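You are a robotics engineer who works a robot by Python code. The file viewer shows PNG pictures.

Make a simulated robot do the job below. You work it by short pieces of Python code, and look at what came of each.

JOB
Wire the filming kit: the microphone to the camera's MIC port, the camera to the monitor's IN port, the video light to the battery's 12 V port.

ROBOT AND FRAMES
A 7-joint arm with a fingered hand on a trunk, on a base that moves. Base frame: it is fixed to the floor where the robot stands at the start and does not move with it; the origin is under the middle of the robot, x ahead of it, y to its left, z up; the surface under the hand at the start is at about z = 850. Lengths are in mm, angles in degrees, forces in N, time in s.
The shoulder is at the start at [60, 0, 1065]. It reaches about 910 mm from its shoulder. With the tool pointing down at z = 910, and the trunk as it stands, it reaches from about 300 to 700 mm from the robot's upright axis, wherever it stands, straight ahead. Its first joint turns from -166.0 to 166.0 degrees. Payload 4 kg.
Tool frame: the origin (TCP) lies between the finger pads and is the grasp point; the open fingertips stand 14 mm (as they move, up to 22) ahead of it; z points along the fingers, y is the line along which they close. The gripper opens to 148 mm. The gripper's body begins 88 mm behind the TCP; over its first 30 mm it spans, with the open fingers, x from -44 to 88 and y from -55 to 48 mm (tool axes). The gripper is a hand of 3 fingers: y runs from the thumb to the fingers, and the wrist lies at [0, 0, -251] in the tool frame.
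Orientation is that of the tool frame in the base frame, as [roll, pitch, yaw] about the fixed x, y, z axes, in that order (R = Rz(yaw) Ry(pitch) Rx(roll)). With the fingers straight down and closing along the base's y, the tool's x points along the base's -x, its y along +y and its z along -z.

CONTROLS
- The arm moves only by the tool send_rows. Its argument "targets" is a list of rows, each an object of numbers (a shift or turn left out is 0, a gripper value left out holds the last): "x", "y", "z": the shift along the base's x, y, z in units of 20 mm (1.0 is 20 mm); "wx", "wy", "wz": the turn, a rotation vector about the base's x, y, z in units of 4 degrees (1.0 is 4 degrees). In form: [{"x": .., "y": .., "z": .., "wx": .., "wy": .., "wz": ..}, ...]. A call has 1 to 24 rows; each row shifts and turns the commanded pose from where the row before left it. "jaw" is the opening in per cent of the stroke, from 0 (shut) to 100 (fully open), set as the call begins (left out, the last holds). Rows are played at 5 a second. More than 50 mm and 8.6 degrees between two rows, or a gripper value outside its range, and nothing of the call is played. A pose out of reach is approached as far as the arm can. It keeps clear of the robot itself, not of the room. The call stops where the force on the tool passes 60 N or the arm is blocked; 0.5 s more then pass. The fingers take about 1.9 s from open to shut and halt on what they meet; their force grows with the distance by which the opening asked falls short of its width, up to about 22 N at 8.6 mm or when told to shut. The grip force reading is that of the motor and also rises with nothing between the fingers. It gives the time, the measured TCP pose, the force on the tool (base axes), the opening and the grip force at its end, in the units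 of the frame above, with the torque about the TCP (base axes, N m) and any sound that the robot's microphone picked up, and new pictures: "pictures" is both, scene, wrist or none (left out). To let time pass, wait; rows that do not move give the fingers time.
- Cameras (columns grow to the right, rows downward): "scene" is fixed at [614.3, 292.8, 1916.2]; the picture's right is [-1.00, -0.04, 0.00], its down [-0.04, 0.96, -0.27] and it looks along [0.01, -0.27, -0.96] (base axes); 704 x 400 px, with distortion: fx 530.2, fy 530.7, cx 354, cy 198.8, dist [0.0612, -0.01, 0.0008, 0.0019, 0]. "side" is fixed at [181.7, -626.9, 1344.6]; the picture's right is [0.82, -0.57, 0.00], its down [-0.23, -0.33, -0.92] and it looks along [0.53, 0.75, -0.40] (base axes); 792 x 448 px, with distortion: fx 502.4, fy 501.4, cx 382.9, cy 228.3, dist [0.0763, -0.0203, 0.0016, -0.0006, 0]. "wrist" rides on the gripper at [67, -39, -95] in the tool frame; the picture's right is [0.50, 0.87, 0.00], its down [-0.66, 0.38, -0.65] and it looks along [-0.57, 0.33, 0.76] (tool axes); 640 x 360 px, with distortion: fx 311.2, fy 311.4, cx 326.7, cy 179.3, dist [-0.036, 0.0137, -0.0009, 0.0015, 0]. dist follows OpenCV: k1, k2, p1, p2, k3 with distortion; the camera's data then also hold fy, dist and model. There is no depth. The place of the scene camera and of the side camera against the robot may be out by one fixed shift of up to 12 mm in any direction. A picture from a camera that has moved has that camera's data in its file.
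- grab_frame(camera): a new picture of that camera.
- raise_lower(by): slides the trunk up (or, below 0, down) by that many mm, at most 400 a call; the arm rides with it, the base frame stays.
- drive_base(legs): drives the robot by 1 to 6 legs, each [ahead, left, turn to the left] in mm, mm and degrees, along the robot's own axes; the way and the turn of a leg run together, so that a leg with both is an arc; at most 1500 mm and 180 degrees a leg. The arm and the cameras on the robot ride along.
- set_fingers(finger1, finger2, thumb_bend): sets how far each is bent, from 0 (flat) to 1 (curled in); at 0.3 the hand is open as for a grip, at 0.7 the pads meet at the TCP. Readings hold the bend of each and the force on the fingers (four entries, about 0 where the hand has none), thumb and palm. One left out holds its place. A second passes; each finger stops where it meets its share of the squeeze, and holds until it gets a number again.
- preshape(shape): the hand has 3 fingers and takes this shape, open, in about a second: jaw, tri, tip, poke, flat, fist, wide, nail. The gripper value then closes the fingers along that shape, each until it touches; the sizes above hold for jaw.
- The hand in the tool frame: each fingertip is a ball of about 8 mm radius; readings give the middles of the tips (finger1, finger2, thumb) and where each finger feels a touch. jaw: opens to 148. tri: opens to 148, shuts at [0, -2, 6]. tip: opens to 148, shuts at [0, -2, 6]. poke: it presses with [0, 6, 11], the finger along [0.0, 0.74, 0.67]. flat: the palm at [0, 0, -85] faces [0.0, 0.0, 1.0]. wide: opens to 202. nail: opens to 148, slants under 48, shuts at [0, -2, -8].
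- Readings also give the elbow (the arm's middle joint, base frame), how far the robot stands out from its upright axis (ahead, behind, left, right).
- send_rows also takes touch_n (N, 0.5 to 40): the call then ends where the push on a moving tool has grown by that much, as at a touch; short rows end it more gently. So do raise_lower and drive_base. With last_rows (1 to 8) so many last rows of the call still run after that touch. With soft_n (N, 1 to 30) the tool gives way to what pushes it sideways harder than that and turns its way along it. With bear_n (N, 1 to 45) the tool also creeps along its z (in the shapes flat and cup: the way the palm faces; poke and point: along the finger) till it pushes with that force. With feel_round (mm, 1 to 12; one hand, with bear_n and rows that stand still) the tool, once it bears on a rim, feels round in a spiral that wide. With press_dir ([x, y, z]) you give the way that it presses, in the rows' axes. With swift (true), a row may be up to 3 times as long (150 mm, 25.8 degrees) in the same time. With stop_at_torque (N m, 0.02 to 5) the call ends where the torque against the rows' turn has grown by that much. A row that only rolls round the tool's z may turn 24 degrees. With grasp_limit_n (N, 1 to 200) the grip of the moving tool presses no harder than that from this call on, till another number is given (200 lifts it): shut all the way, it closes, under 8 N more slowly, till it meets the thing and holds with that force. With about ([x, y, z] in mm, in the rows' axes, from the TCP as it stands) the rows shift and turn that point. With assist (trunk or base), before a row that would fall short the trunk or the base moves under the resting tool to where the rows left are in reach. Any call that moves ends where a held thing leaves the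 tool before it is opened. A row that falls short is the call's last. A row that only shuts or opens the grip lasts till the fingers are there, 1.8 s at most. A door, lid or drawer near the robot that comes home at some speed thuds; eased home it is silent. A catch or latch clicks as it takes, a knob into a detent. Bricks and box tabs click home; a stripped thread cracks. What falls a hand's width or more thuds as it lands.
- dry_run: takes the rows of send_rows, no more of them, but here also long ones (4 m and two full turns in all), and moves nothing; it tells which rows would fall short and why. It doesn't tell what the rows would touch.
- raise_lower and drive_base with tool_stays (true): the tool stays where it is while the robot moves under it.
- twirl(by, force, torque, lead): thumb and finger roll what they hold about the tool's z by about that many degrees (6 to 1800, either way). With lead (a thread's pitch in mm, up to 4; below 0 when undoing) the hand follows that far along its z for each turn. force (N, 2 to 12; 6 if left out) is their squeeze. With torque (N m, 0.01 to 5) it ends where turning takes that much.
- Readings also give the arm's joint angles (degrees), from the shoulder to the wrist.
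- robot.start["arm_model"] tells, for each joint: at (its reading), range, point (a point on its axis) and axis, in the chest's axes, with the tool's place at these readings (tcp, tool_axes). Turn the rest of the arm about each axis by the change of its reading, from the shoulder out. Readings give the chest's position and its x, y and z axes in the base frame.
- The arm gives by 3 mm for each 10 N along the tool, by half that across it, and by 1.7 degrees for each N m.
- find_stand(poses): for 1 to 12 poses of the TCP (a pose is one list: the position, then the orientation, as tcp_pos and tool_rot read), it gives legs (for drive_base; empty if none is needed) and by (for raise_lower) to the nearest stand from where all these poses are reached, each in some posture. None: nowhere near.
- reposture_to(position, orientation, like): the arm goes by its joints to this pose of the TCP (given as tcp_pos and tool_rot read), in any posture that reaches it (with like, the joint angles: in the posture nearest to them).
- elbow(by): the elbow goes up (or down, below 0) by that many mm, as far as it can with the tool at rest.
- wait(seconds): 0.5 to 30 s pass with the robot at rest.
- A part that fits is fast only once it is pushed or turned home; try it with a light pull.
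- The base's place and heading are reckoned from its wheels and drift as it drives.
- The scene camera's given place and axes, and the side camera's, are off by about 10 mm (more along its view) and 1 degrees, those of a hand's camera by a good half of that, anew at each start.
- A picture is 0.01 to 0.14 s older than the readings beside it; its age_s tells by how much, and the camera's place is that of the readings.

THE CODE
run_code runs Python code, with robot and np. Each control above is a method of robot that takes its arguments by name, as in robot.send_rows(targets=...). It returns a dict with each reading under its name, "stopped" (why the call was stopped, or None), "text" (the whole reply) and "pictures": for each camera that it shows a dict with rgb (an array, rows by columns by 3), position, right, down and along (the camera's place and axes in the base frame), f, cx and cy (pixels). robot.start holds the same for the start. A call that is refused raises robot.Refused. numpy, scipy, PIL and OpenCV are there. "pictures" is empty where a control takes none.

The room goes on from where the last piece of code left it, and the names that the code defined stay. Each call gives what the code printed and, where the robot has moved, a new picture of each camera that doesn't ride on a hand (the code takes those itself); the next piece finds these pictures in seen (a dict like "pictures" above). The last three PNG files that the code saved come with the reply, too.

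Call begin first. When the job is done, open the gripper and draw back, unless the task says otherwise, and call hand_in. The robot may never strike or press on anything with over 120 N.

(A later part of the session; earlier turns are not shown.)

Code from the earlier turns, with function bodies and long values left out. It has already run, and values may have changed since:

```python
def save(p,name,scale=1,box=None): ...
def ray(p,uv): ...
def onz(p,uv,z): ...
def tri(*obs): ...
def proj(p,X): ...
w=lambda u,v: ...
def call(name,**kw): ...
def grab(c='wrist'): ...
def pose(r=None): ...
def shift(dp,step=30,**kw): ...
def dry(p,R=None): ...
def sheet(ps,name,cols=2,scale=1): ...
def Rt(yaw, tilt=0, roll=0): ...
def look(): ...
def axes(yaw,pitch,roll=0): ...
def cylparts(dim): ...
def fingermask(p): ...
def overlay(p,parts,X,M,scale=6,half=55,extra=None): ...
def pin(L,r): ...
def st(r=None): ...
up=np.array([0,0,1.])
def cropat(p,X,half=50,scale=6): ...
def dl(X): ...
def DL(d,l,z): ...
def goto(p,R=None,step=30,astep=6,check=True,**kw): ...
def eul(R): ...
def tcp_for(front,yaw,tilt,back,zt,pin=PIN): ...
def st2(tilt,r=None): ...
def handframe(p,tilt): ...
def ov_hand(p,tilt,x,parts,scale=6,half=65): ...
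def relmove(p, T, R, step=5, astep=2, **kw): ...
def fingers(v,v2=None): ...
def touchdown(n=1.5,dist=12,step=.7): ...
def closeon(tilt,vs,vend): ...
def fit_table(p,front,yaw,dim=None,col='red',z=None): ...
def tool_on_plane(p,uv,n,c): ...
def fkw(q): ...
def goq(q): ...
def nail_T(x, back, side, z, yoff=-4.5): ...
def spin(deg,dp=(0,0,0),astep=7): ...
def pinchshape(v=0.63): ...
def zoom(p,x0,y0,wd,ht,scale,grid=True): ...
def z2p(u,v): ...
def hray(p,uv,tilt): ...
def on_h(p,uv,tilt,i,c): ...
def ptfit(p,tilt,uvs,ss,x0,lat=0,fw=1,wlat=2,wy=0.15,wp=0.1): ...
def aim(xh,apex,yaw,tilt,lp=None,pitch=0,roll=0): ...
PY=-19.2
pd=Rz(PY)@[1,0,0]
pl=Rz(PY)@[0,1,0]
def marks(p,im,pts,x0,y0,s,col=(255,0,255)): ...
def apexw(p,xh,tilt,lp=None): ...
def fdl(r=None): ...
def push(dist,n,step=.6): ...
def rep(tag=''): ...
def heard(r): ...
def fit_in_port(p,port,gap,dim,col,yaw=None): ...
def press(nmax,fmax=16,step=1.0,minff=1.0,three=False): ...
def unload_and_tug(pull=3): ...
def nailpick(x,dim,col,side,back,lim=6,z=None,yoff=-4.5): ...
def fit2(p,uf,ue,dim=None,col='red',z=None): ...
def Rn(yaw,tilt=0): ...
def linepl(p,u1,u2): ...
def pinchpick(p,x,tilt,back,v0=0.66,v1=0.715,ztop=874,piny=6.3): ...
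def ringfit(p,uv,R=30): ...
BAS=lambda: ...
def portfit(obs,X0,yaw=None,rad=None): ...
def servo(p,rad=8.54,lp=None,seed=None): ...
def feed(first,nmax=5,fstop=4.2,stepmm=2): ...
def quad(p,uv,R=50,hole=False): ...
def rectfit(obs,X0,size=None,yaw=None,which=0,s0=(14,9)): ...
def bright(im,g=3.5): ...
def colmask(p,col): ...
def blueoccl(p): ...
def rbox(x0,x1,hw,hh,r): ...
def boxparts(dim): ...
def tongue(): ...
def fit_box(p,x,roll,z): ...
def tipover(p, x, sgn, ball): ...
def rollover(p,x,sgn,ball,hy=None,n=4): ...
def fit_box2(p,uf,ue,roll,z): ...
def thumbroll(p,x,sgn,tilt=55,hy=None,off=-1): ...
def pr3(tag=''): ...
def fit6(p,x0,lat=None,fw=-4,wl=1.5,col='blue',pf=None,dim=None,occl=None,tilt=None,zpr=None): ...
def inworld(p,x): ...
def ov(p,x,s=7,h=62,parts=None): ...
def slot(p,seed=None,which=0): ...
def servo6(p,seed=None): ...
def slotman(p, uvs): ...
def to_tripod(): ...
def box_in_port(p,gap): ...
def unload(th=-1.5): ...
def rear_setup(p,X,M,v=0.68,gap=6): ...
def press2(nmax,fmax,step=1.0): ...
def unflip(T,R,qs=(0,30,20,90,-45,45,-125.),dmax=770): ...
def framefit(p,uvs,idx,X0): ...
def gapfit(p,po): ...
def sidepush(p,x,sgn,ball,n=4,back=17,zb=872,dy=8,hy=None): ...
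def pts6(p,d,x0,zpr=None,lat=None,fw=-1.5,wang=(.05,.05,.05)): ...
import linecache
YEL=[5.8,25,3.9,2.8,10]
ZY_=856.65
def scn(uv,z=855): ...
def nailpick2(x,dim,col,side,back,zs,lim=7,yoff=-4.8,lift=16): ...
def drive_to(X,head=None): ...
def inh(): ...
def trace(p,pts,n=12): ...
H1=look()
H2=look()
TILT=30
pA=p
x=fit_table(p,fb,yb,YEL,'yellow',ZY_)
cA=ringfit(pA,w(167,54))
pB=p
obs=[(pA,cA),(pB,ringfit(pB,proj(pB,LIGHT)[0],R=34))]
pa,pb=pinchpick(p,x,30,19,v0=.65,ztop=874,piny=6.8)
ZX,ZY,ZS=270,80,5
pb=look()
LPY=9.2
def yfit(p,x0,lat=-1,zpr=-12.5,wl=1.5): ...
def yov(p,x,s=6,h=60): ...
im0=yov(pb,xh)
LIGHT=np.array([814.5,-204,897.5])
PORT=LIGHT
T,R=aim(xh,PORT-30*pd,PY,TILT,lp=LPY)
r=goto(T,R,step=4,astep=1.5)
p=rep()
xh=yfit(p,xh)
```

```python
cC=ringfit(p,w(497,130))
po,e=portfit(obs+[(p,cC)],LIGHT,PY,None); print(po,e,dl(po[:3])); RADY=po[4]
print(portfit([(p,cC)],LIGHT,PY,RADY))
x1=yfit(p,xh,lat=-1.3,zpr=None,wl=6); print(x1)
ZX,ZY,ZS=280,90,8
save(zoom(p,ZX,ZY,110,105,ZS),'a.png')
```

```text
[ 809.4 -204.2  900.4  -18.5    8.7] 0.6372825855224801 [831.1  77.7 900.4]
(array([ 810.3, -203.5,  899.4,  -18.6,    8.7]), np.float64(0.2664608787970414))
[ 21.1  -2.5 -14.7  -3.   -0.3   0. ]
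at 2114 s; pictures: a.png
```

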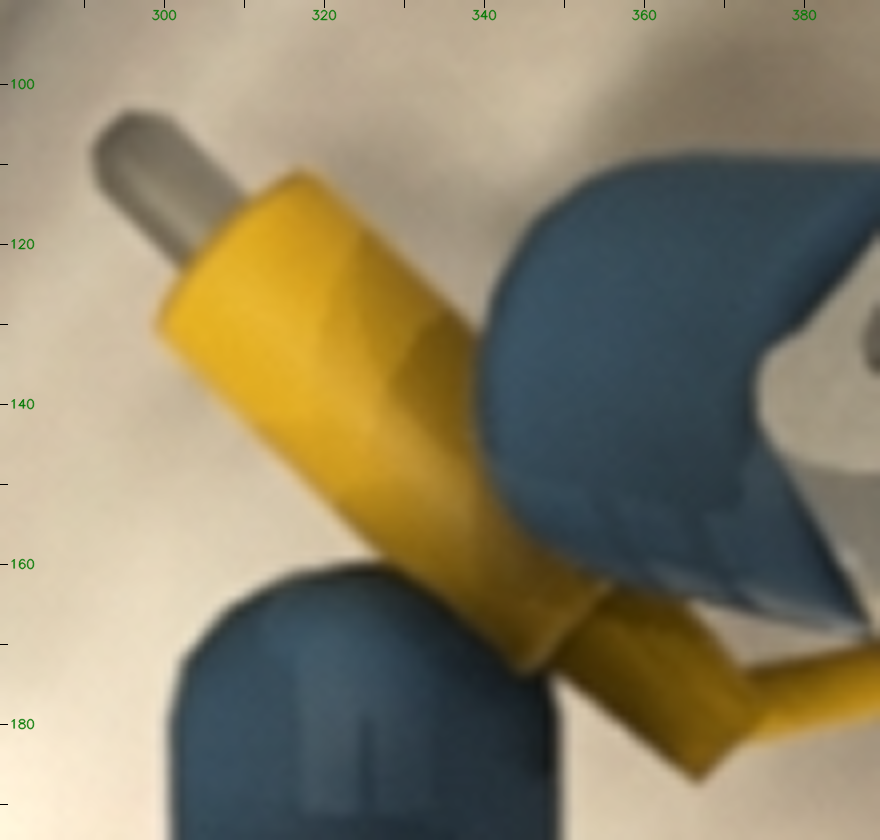

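```python
xh=x1.copy(); LIGHT=PORT=np.array([810,-203.8,900.])
po,A=servo(p,8.54,LPY)
T,R=aim(xh,po-6*pd-.5*pl+1*up,PY,TILT,lp=LPY)
r=relmove(p,T,R,step=2,astep=1); p=rep()
xh=yfit(p,xh,lat=-1.3,zpr=None,wl=6); print(xh)
po,A=servo(p,8.54,LPY); print(inworld(p,xh)[2])
ZX,ZY,ZS=255,70,8
save(zoom(p,ZX,ZY,130,110,ZS),'a.png')
```

```text
port [ 808.4 -204.4  901.9  -18.7    8.5] 0.26 port-apex [23.4 -2.5  5.5]
 tcp [-36.8   0.3  17.3] F [ 0.4  0.  -0.2] ff [3.3, 3.2] tips [ -1.8 -12.6 -10.4] [ 0.2  9.3 -6.2]
[ 21.1  -3.  -13.9  -4.3   1.8   0. ]
port [ 809.6 -204.7  901.9  -18.4    8.5] 0.37 port-apex [ 6.4  0.9 -1.9]
[-20.1   2.5   0.2]
at 2117 s; pictures: scene, side, a.png
```

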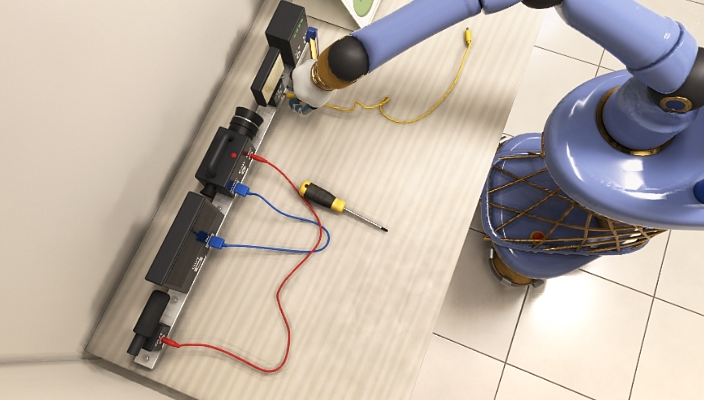

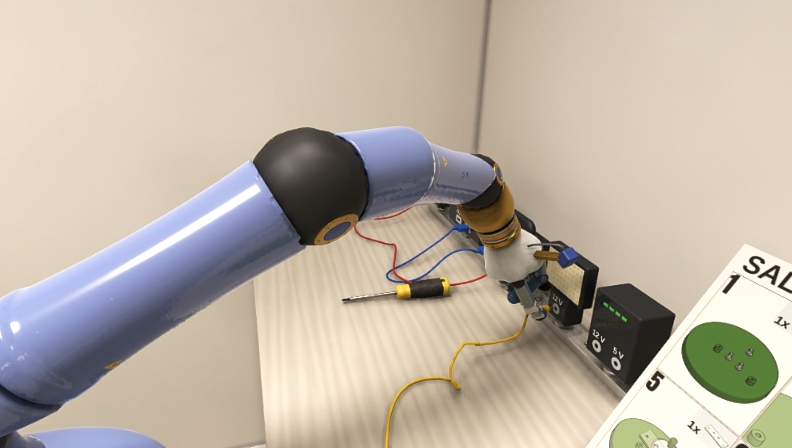

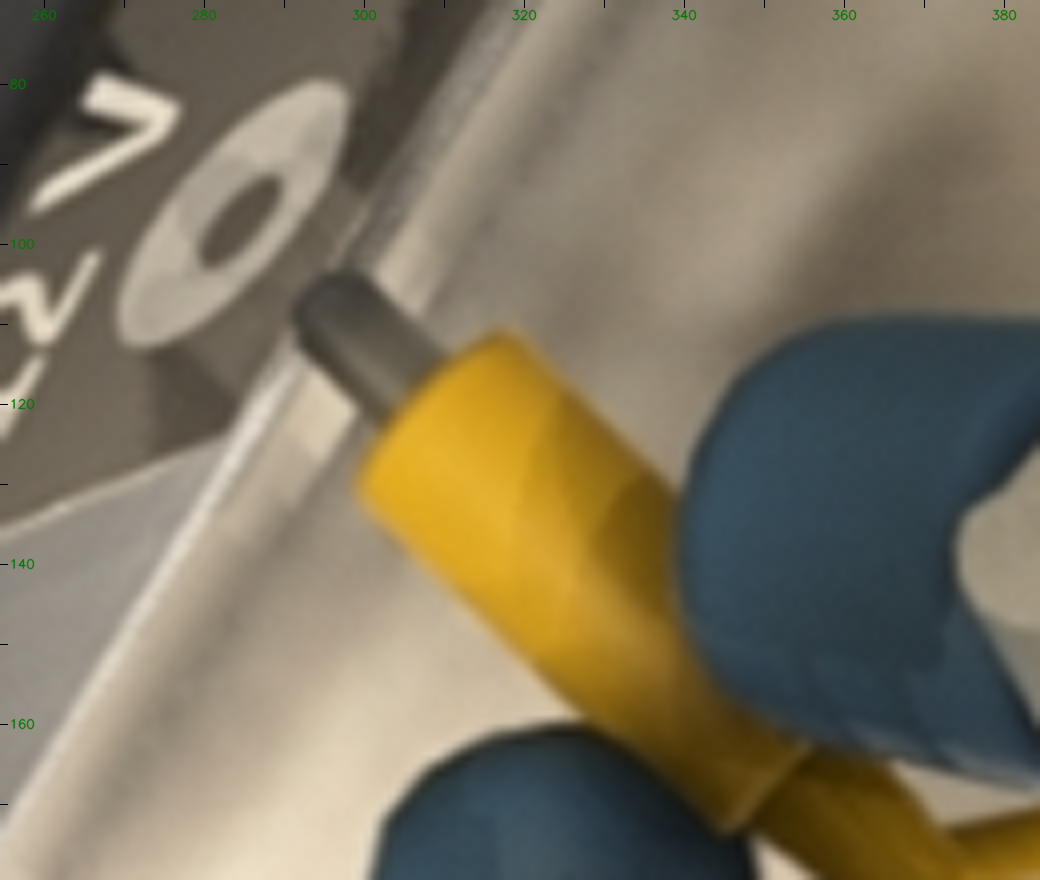

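```python
r=push(9.5,1.5,.4); heard(r); p=rep(); st2(30)
sheet([zoom(p,ZX,ZY,110,100,7),zoom(grab('side'),520,280,55,50,14)],'a.png')
```

```text
stopped: stopped in row 22: the force on the tool changed by as much as was ask
 tcp [-30.    1.9  17.8] F [-0.5 -0.   0.1] ff [3.6, 3.4] tips [ -0.1 -12.2  -9.9] [-1.   9.5 -6.6]
z 917.9 F [-0.5, 0.14, 0.13] ff [3.6, 3.4] tips [ -0.1 -12.2  -9.9] [-1.   9.5 -6.6] touch [ -1.3  -6.9 -11.5] [ -1.1   3.6 -10.9] -
at 2123 s; pictures: scene, side, a.png
```

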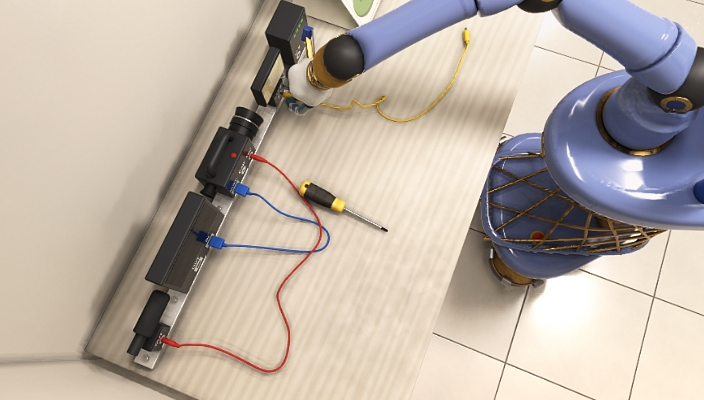

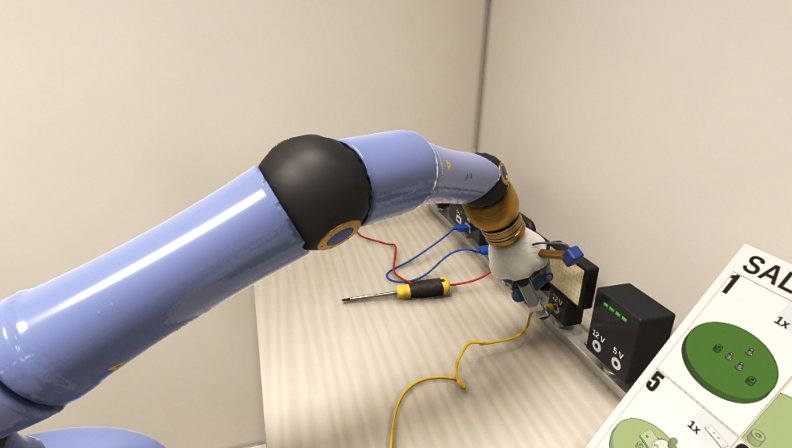

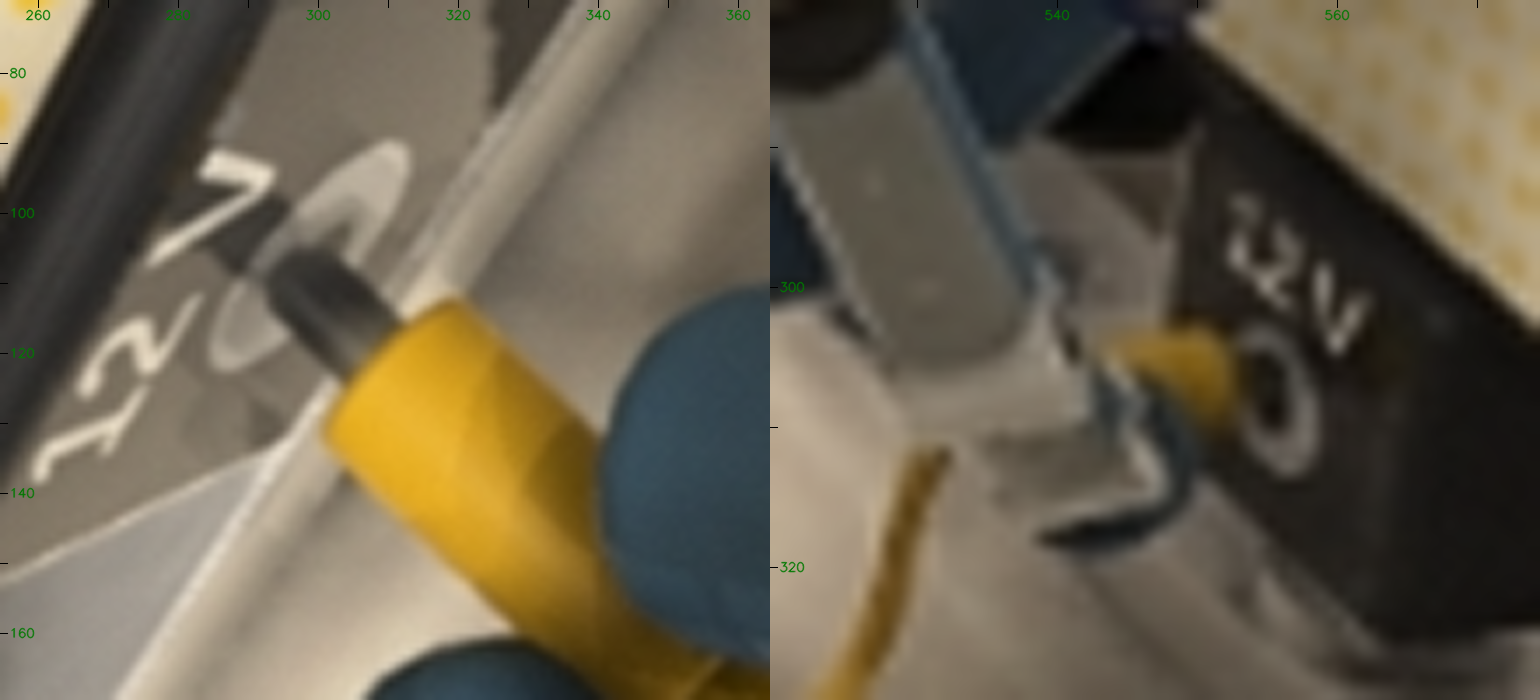

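```python
r=shift(-2*pd,step=.7); r=shift(-1.2*pl-0.9*up,step=.5); p0=rep()
r=push(6,2.0,.4); heard(r); p=rep(); st2(30)
sheet([zoom(p0,ZX,ZY,110,100,7),zoom(p,ZX,ZY,110,100,7)],'a.png')
```

```text
tcp [-31.5   0.1  16.8] F [ 0.2  0.1 -0.5] ff [3.3, 3.3] tips [ -0.5 -12.6 -10.3] [-1.   9.5 -6.6]
  stopped: stopped in row 10: the held thing left the tool; the commanded pose is
 tcp [-27.4   0.8  16.8] F [-0.1 -0.1  0.2] ff [0.0, 0.0] tips [-2.1 -8.4 -7.5] [-1.1  4.7 -5.6]
z 916.8 F [-0.15, -0.03, 0.16] ff [0.0, 0.0] tips [-2.1 -8.4 -7.5] [-1.1  4.7 -5.6]
at 2128 s; pictures: scene, side, a.png
```

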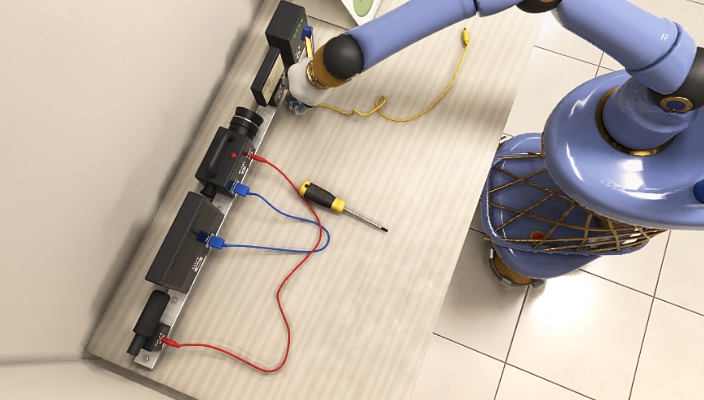

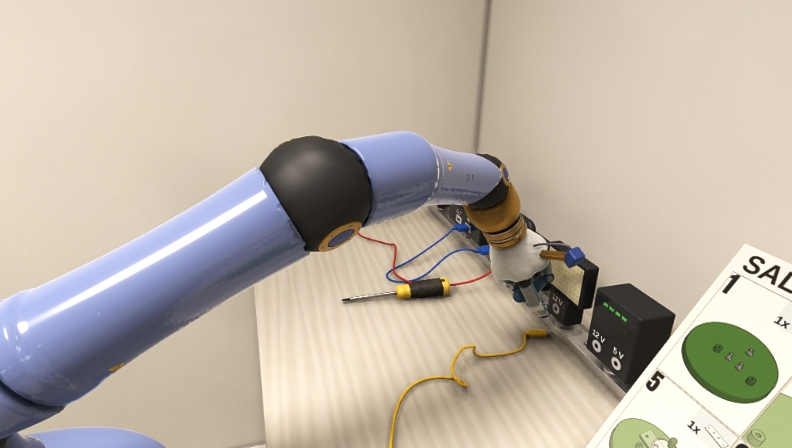

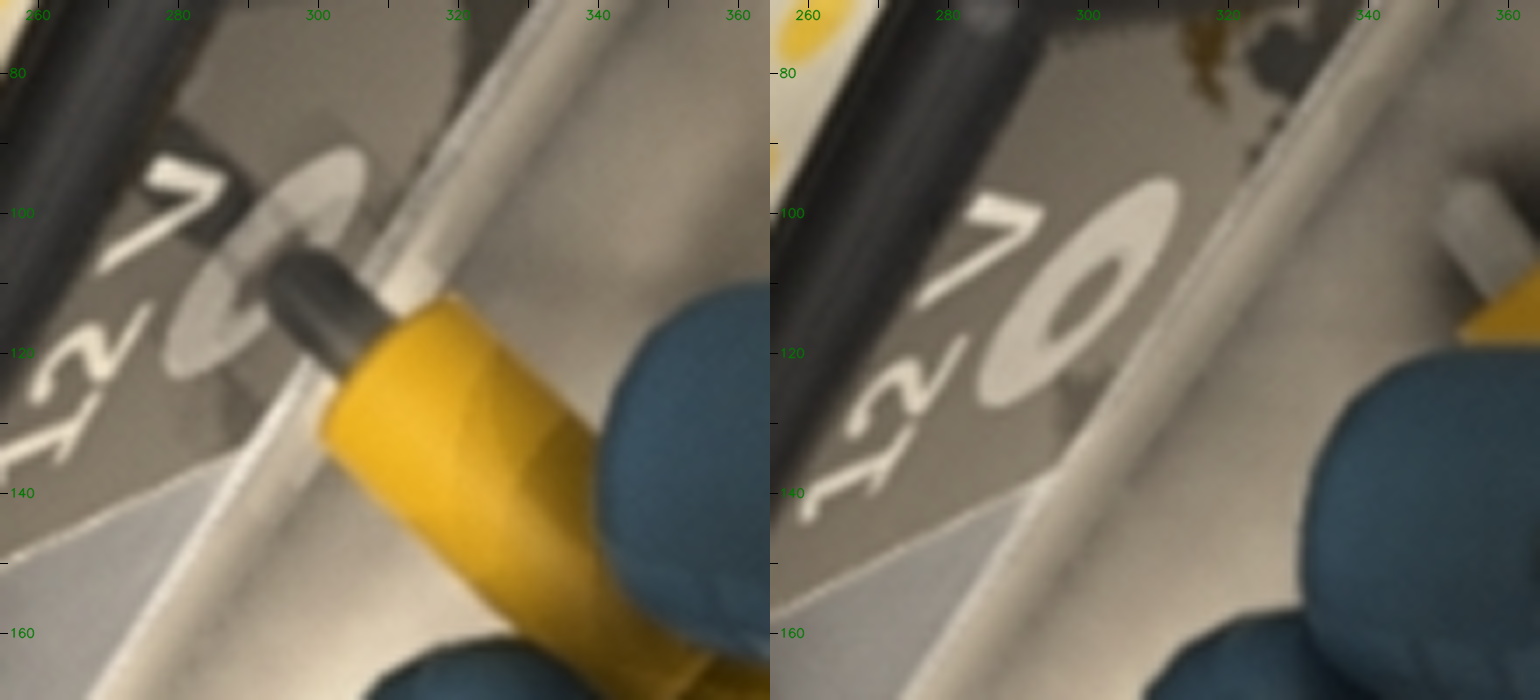

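```python
r=fingers(0.62); r=shift(-30*pd+15*up,step=6); r=call('wait',seconds=.5); p=look(); save(p,'a.png',2)
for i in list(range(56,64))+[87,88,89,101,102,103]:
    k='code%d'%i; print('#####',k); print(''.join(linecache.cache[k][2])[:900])
```

```text
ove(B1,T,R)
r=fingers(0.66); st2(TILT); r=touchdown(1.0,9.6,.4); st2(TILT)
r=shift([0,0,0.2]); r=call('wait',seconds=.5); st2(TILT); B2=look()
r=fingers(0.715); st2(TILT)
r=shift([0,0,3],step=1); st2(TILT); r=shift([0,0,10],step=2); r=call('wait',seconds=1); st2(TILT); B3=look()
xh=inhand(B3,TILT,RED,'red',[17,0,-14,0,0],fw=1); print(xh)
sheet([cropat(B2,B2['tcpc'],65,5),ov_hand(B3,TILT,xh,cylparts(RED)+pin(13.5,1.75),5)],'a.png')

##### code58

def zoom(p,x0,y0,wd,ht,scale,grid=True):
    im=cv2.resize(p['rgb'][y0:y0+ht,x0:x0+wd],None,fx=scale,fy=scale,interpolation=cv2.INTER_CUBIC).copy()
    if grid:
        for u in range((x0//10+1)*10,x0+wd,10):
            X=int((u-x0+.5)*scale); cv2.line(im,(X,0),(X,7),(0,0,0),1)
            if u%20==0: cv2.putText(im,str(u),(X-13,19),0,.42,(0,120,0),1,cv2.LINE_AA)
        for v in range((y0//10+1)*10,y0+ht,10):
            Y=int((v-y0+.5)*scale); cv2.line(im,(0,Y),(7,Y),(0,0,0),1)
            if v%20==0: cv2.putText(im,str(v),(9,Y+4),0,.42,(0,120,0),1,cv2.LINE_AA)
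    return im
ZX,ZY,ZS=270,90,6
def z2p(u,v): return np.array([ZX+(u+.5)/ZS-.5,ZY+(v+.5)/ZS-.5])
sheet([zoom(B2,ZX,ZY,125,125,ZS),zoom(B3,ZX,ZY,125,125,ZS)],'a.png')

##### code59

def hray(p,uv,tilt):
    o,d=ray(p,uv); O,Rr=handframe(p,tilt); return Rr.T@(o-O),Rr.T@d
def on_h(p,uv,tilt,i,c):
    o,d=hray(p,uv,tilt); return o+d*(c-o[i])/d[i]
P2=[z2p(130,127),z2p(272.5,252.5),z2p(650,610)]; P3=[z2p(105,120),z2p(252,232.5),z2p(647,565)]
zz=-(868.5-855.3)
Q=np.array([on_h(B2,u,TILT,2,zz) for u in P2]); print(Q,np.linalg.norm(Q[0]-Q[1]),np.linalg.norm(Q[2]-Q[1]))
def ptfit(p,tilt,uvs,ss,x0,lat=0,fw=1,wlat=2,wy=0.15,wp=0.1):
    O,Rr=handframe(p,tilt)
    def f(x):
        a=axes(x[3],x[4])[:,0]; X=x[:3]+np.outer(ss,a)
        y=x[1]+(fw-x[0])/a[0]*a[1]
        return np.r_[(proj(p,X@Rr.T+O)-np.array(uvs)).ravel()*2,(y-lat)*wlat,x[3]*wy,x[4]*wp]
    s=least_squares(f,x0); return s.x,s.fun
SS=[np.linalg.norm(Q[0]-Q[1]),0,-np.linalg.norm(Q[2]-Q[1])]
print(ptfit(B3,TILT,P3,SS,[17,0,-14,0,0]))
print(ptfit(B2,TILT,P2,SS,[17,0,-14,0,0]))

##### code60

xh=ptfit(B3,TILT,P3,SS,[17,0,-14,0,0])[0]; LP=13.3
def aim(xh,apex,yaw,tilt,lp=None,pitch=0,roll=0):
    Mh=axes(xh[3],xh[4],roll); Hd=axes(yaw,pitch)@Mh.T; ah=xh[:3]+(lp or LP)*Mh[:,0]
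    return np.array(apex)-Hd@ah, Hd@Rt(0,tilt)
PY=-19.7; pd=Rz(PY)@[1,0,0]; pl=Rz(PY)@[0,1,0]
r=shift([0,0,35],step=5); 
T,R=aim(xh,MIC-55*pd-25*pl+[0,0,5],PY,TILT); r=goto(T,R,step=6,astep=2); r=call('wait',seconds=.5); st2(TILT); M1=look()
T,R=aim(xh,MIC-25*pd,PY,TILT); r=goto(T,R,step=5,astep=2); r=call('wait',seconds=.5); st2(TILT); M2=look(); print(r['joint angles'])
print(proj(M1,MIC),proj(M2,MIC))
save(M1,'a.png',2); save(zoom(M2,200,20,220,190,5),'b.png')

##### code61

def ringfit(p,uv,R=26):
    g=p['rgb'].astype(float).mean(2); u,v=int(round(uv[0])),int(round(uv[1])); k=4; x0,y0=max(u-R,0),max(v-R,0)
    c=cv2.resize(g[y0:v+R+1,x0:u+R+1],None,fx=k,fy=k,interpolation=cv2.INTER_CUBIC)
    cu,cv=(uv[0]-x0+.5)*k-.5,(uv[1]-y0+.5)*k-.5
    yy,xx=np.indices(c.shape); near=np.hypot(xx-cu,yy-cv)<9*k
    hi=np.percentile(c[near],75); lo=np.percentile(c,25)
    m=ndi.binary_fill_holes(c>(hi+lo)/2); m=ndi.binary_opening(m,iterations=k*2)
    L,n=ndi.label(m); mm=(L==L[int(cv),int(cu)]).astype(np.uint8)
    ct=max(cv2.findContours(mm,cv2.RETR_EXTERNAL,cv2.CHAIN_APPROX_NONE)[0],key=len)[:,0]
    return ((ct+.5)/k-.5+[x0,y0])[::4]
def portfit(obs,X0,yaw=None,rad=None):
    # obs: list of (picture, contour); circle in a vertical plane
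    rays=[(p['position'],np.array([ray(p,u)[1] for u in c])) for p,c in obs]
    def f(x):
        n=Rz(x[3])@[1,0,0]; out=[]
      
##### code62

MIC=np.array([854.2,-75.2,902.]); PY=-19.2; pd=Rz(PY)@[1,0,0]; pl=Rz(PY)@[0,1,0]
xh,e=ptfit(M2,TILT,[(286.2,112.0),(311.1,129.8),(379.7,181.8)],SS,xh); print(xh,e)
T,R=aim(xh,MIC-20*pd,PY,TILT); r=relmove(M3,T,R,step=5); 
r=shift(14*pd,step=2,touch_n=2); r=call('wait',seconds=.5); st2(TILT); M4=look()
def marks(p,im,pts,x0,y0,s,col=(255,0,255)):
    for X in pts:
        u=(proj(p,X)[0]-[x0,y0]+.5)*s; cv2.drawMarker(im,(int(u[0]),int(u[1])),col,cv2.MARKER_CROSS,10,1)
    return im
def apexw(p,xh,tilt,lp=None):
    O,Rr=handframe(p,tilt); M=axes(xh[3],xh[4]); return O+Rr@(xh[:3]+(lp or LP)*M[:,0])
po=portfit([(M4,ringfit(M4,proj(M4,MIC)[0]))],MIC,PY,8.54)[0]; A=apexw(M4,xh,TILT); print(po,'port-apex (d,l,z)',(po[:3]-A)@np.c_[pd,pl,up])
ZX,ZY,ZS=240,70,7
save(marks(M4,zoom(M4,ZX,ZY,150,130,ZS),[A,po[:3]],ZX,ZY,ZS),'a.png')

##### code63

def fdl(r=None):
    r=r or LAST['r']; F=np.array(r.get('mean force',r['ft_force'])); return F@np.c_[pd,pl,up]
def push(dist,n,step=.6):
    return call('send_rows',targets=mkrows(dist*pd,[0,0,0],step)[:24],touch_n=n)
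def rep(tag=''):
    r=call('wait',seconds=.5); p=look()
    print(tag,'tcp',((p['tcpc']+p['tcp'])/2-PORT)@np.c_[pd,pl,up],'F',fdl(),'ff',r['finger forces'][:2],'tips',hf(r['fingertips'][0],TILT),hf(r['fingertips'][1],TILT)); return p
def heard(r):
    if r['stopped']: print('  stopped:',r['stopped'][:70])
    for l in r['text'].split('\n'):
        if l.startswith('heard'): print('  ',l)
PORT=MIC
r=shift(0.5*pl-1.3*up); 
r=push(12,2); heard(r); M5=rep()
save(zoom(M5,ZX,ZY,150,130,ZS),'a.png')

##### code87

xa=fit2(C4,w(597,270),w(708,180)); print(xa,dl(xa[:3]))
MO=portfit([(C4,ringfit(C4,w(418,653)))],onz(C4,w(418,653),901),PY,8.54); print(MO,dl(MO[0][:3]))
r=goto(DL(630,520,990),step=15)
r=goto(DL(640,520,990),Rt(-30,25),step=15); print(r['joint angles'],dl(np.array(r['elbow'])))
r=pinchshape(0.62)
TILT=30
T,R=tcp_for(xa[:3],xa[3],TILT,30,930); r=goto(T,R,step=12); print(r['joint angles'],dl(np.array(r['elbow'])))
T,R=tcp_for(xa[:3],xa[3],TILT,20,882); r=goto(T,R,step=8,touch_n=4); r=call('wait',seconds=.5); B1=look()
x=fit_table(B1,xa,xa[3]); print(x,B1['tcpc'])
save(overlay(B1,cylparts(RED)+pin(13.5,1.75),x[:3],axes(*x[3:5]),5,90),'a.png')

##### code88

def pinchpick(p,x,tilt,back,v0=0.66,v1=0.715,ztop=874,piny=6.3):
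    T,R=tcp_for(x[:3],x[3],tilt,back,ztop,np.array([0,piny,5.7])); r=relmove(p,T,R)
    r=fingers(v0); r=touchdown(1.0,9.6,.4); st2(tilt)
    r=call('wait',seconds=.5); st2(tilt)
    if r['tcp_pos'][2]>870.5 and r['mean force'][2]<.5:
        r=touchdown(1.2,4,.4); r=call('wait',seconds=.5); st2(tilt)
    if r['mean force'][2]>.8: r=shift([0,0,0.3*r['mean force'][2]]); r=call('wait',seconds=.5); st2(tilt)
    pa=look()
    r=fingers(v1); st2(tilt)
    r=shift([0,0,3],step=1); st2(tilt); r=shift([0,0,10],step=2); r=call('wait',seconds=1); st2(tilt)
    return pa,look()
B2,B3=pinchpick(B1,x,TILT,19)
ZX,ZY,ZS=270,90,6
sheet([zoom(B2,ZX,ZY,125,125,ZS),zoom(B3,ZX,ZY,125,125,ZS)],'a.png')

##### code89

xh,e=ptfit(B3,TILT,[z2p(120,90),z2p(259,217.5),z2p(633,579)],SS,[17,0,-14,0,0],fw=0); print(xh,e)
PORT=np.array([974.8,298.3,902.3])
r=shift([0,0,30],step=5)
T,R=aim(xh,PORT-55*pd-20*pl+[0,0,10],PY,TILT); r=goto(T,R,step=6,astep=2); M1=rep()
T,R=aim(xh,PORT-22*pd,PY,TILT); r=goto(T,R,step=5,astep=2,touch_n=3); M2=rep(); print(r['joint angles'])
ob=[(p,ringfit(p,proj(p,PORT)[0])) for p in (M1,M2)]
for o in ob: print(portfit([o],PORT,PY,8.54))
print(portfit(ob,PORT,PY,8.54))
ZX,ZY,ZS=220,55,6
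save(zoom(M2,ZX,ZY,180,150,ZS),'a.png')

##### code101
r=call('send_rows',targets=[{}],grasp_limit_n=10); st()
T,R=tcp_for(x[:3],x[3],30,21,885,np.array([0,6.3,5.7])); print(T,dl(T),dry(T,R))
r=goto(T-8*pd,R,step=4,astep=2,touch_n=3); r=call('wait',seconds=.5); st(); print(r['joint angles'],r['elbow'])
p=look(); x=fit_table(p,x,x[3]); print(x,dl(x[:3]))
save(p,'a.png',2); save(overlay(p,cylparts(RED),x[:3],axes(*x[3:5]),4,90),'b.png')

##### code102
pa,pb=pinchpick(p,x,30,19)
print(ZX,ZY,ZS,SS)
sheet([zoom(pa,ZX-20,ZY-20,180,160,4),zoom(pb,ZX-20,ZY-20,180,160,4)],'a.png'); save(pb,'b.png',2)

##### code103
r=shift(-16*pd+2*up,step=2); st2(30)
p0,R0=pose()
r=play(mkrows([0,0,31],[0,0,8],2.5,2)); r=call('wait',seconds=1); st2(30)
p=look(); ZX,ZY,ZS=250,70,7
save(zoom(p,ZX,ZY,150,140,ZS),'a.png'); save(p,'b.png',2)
at 2131 s; pictures: scene, side, a.png
```

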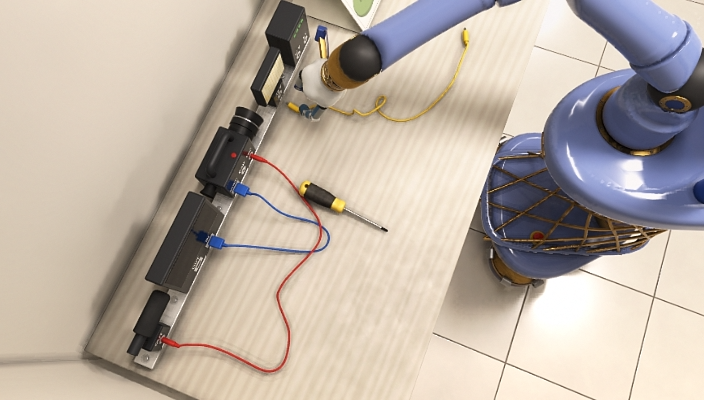

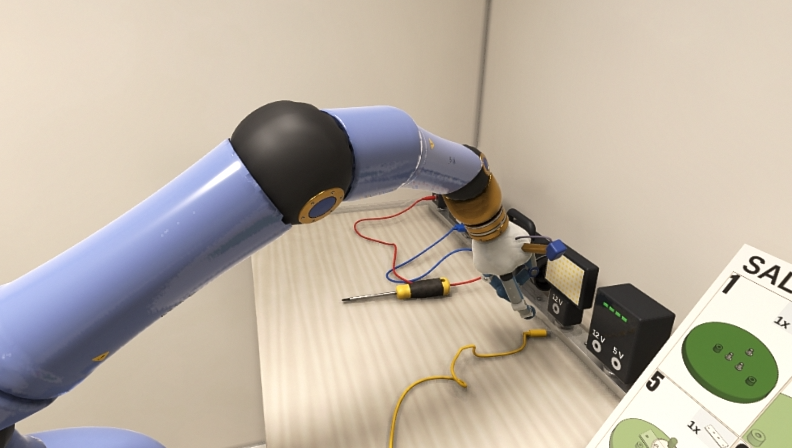

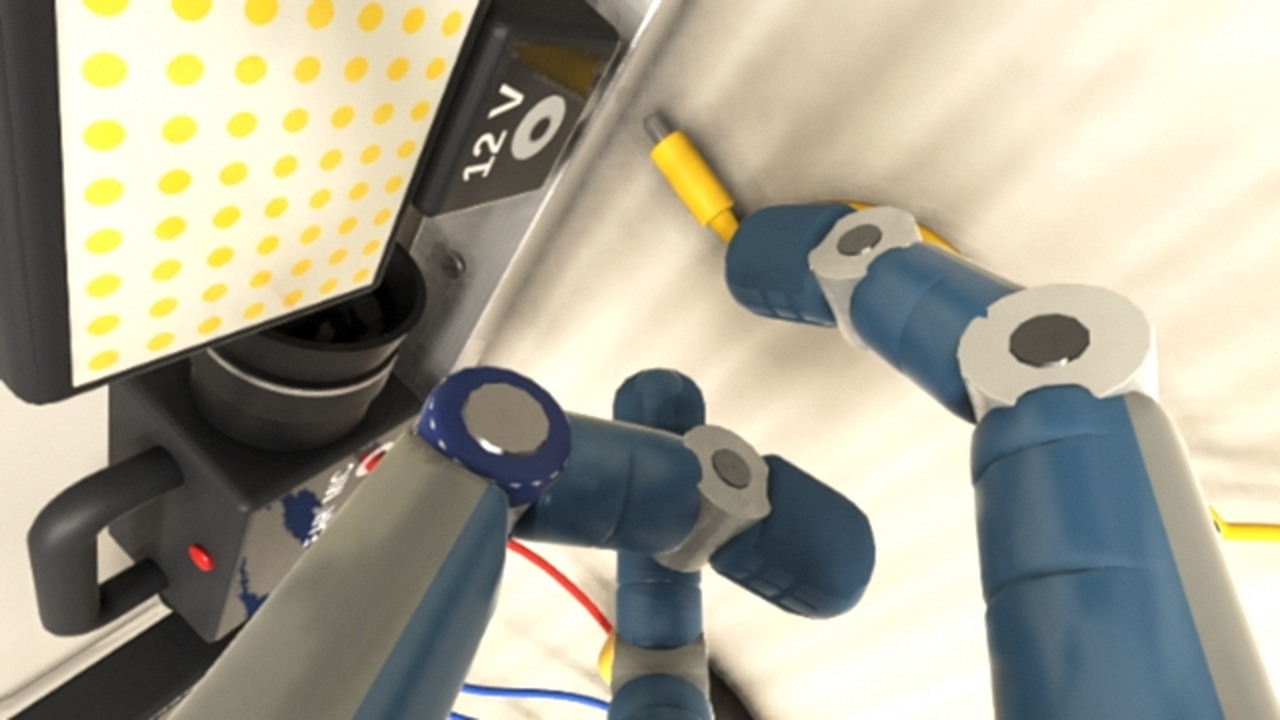

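```python
x=fit2(p,w(669,146),w(735,240)) if False else None
f=onz(p,w(668,146),ZY_); e=onz(p,w(735,240),ZY_); x=fit_table(p,f,np.degrees(np.arctan2(*(f-e)[1::-1])),YEL,'yellow',ZY_); print(x,dl(x[:3]))
pR1=p
r=goto(DL(725,85,890),Rt(-20,48),step=6,astep=2); r=call('wait',seconds=.5); pR2=look(); print(r['joint angles'])
save(pR2,'a.png',2); save(zoom(pR1,230,0,150,150,6),'b.png')
```

```text
[ 796.8 -201.6  856.7  -29.9   -0. ] [818.4  75.9 856.7]
[11.9, 44.0, 29.7, 100.5, -106.6, 38.0, -64.4]
at 2134 s; pictures: scene, side, a.png, b.png
```

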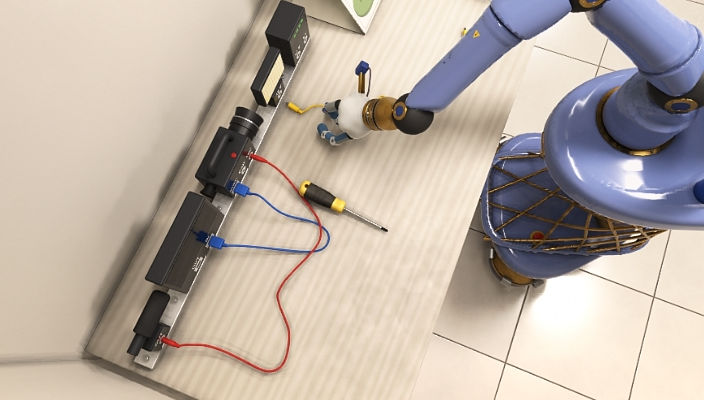

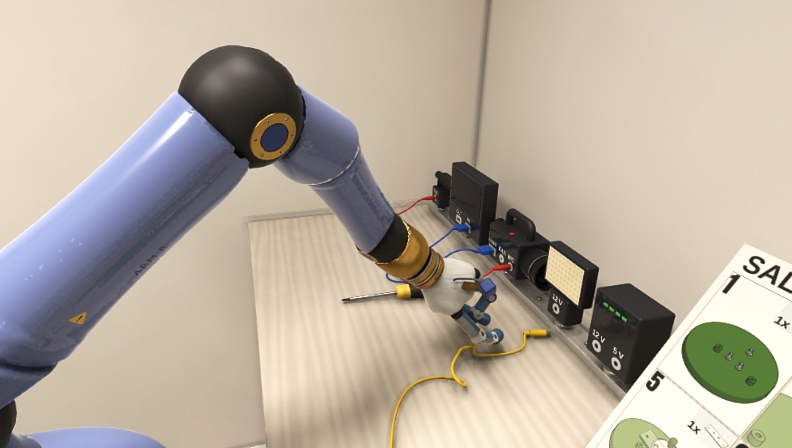

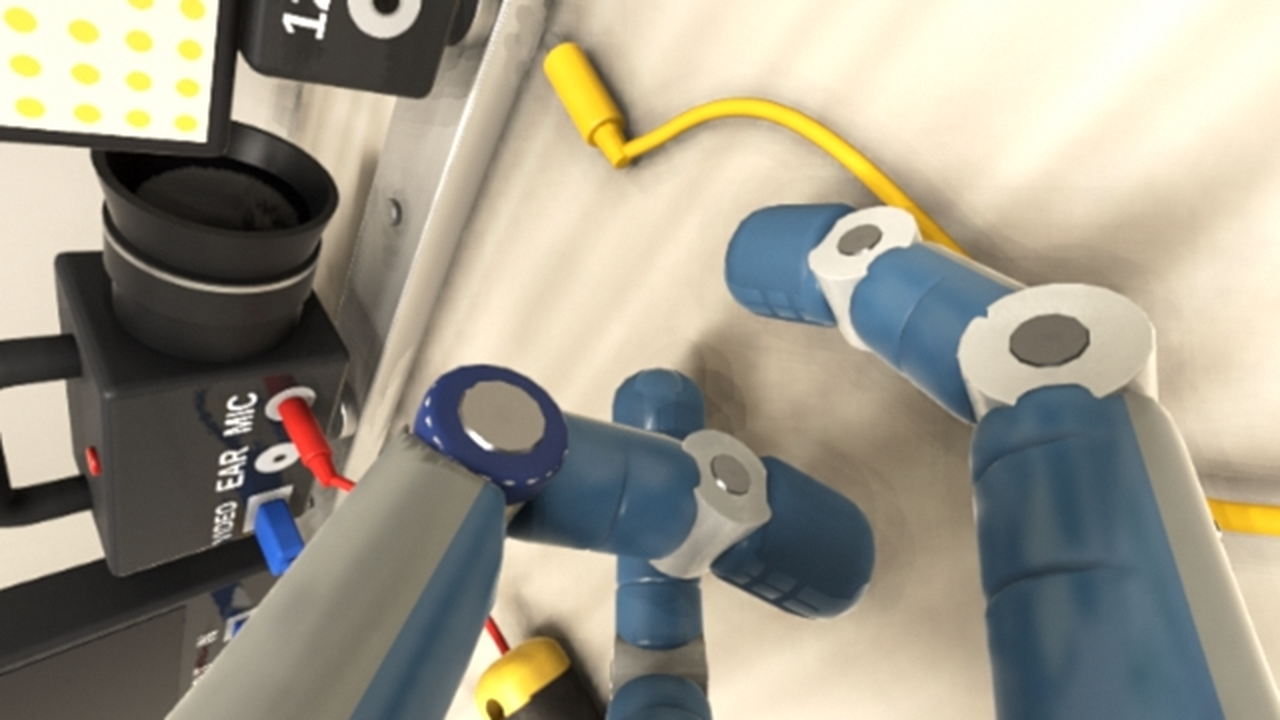

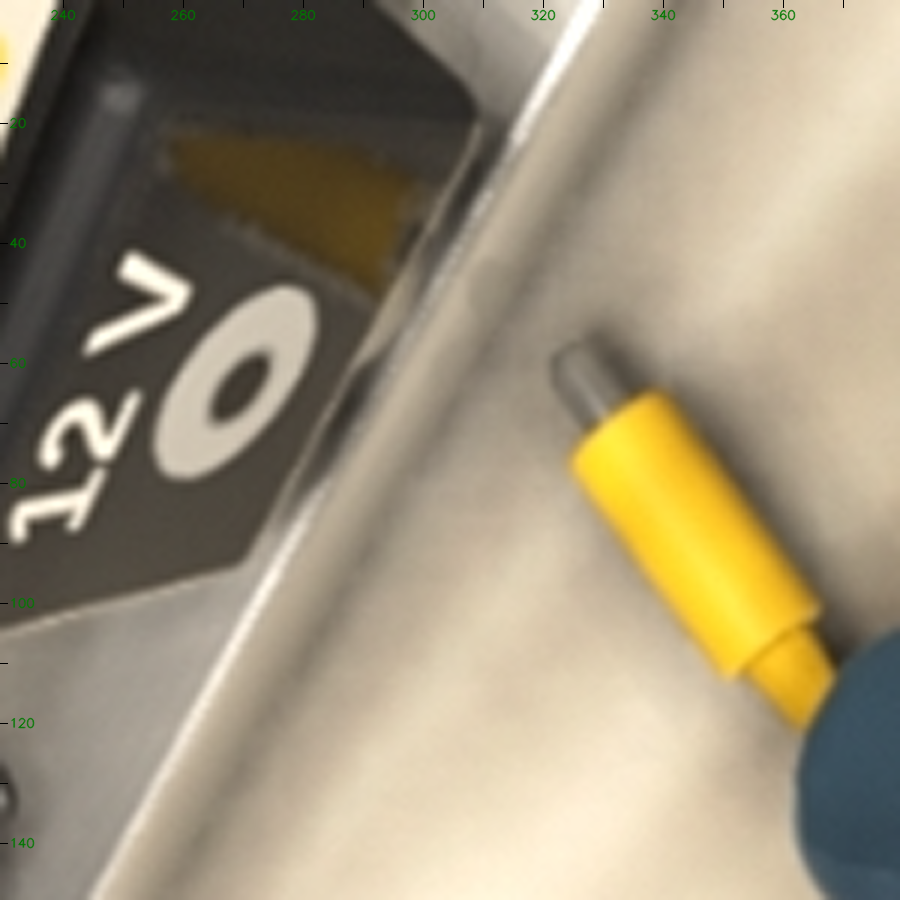

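```python
def edge2(a,b):
    M=[];v=[]
    for p_,uv in (a,b):
        o,d=ray(p_,uv); o=dl(o)[[0,2]]; d=dl(d)[[0,2]]; n=np.array([-d[1],d[0]]); M.append(n); v.append(n@o)
    return np.linalg.solve(np.array(M),v)
ZX,ZY,ZS=230,0,6
print('top',edge2((pR1,z2p(262,600)),(pR2,w(462,128))))
print('bottom',edge2((pR1,z2p(305,640)),(pR2,w(497,150))), dl(onz(pR2,w(497,150),850.85)))
print('block',dl(tri((pR1,z2p(247,563)),(pR2,w(428,96)))[0]))
save(zoom(pR2,190,0,120,120,7),'a.png')
```

```text
top [836.6 865.9]
bottom [836.5 850.5] [836.1 116.8 850.9]
block [832.2  99.6 882.8]
at 2134 s; pictures: a.png
```

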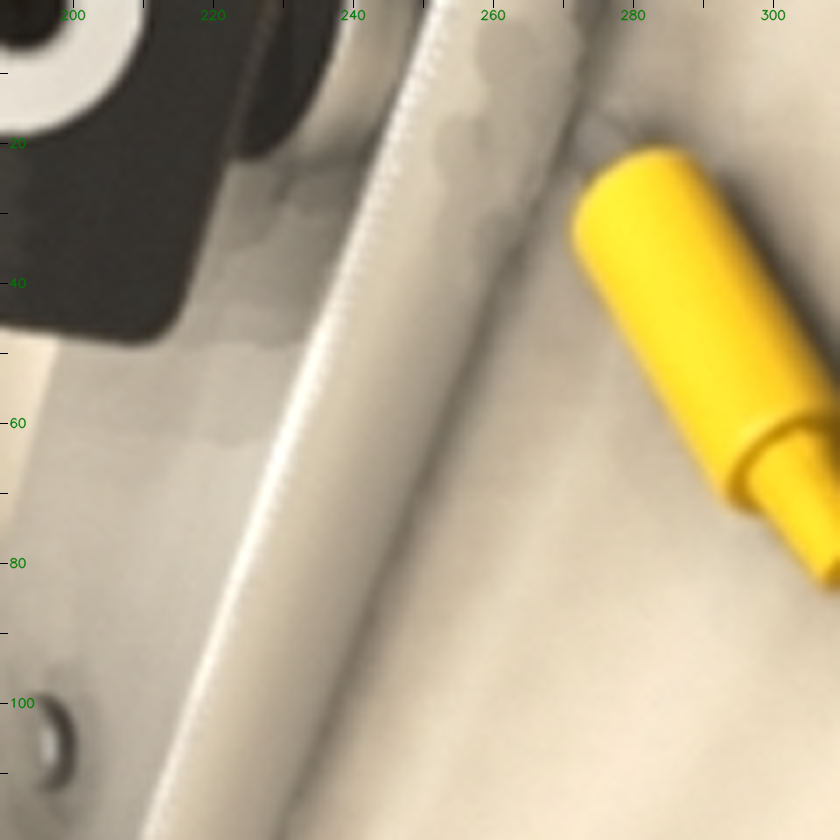

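```python
TILT=30
r=goto(DL(745,80,915),Rt(-28,30),step=6,astep=2); r=fingers(0.63); r=call('send_rows',targets=[{}],grasp_limit_n=10)
T,R=tcp_for(x[:3],x[3],30,27,886,np.array([0,6.8,5.7])); r=goto(T-5*pl,R,step=5,astep=2,touch_n=3); r=call('wait',seconds=.5); p=look(); st2(30)
x=fit_table(p,x,x[3],YEL,'yellow',ZY_); print(x,dl(x[:3]))
sheet([overlay(p,cylparts(YEL)+pin(LPY,2.75),x[:3],axes(*x[3:5]),5,70),cropat(p,x[:3],140,2.5)],'a.png')
```

```text
z 885.2 F [-0.09, -0.27, 0.25] ff [0.0, 0.0] tips [ -5.  -18.4 -10.4] [ -5.9  17.7 -10.6]  
[ 795.  -202.2  856.7  -28.9   -1. ] [816.9  74.7 856.7]
crop origin 172 -14 scale 2.5
at 2142 s; pictures: scene, side, a.png
```

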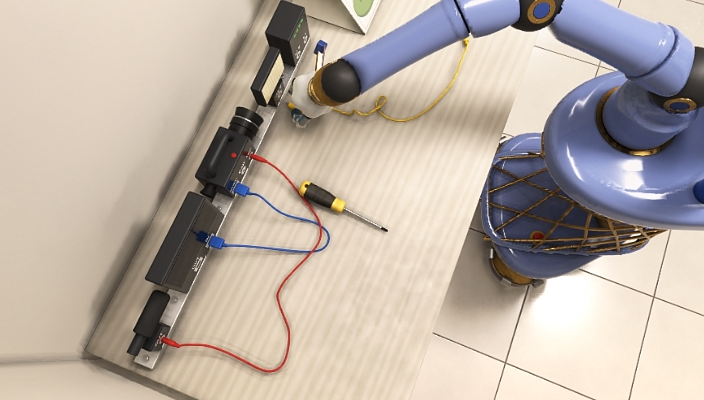

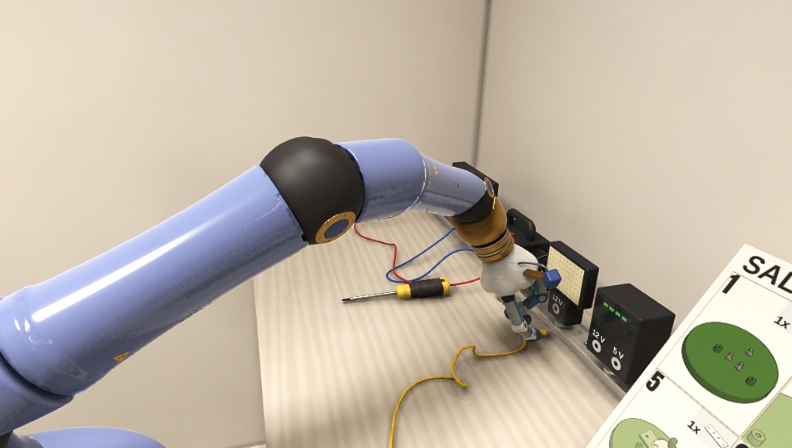

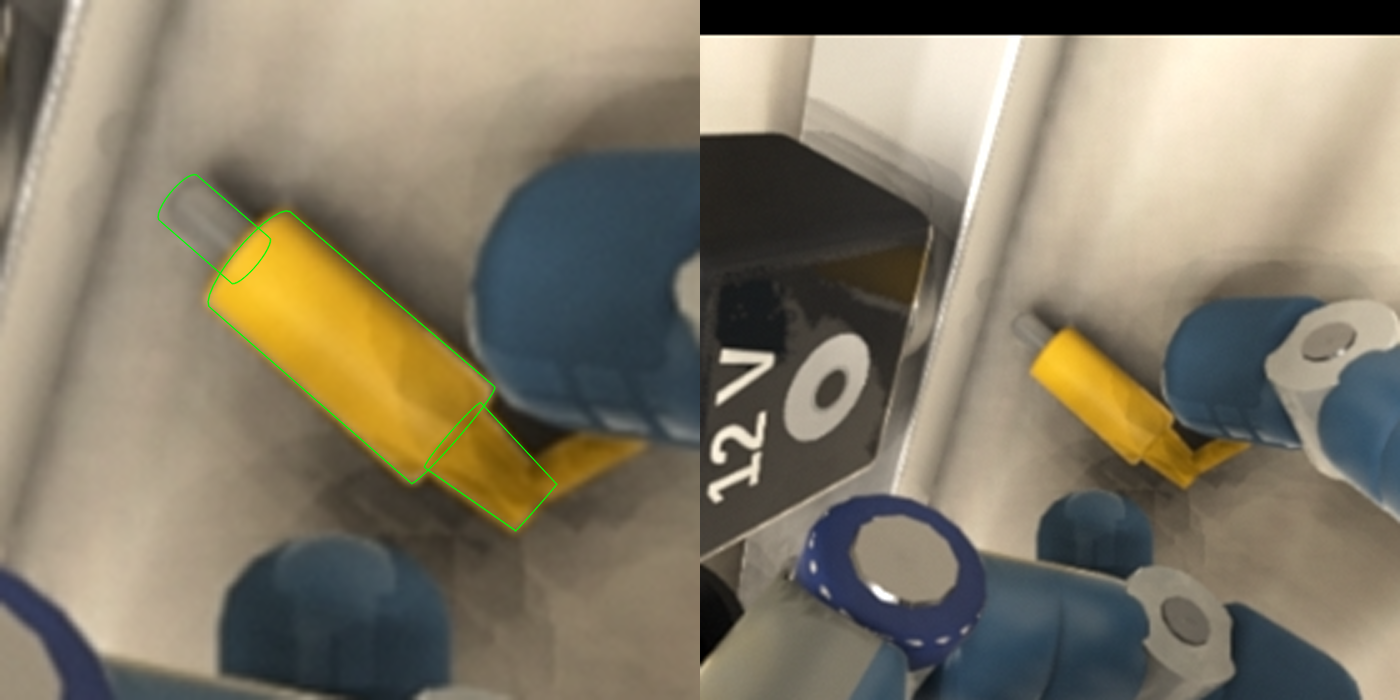

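```python
p=look(); st(); print(x, dl(x[:3]))
save(p['rgb'],'w.png') if False else None
```

```text
t 2141.9 tcp [774.0, -193.3, 885.2] F [-0.09, -0.27, 0.25] T [0.03, 0.02, -0.01] ff [0.0, 0.0, 0.0, 0.0, 0.0, 0.0] tips [[18.4, 9.5, 6.5], [-17.7, 10.4, 6.2]] bend [0.63, 0.63, 1.0] 
[ 795.  -202.2  856.7  -28.9   -1. ] [816.9  74.7 856.7]
at 2142 s; pictures: none, as the robot has not moved
```

```python
save(p,'a.png',1.6); s=grab('scene'); save(s,'b.png',1.6); save(grab('side'),'c.png',1.5)
```

```text
at 2142 s; pictures: a.png, b.png, c.png
```

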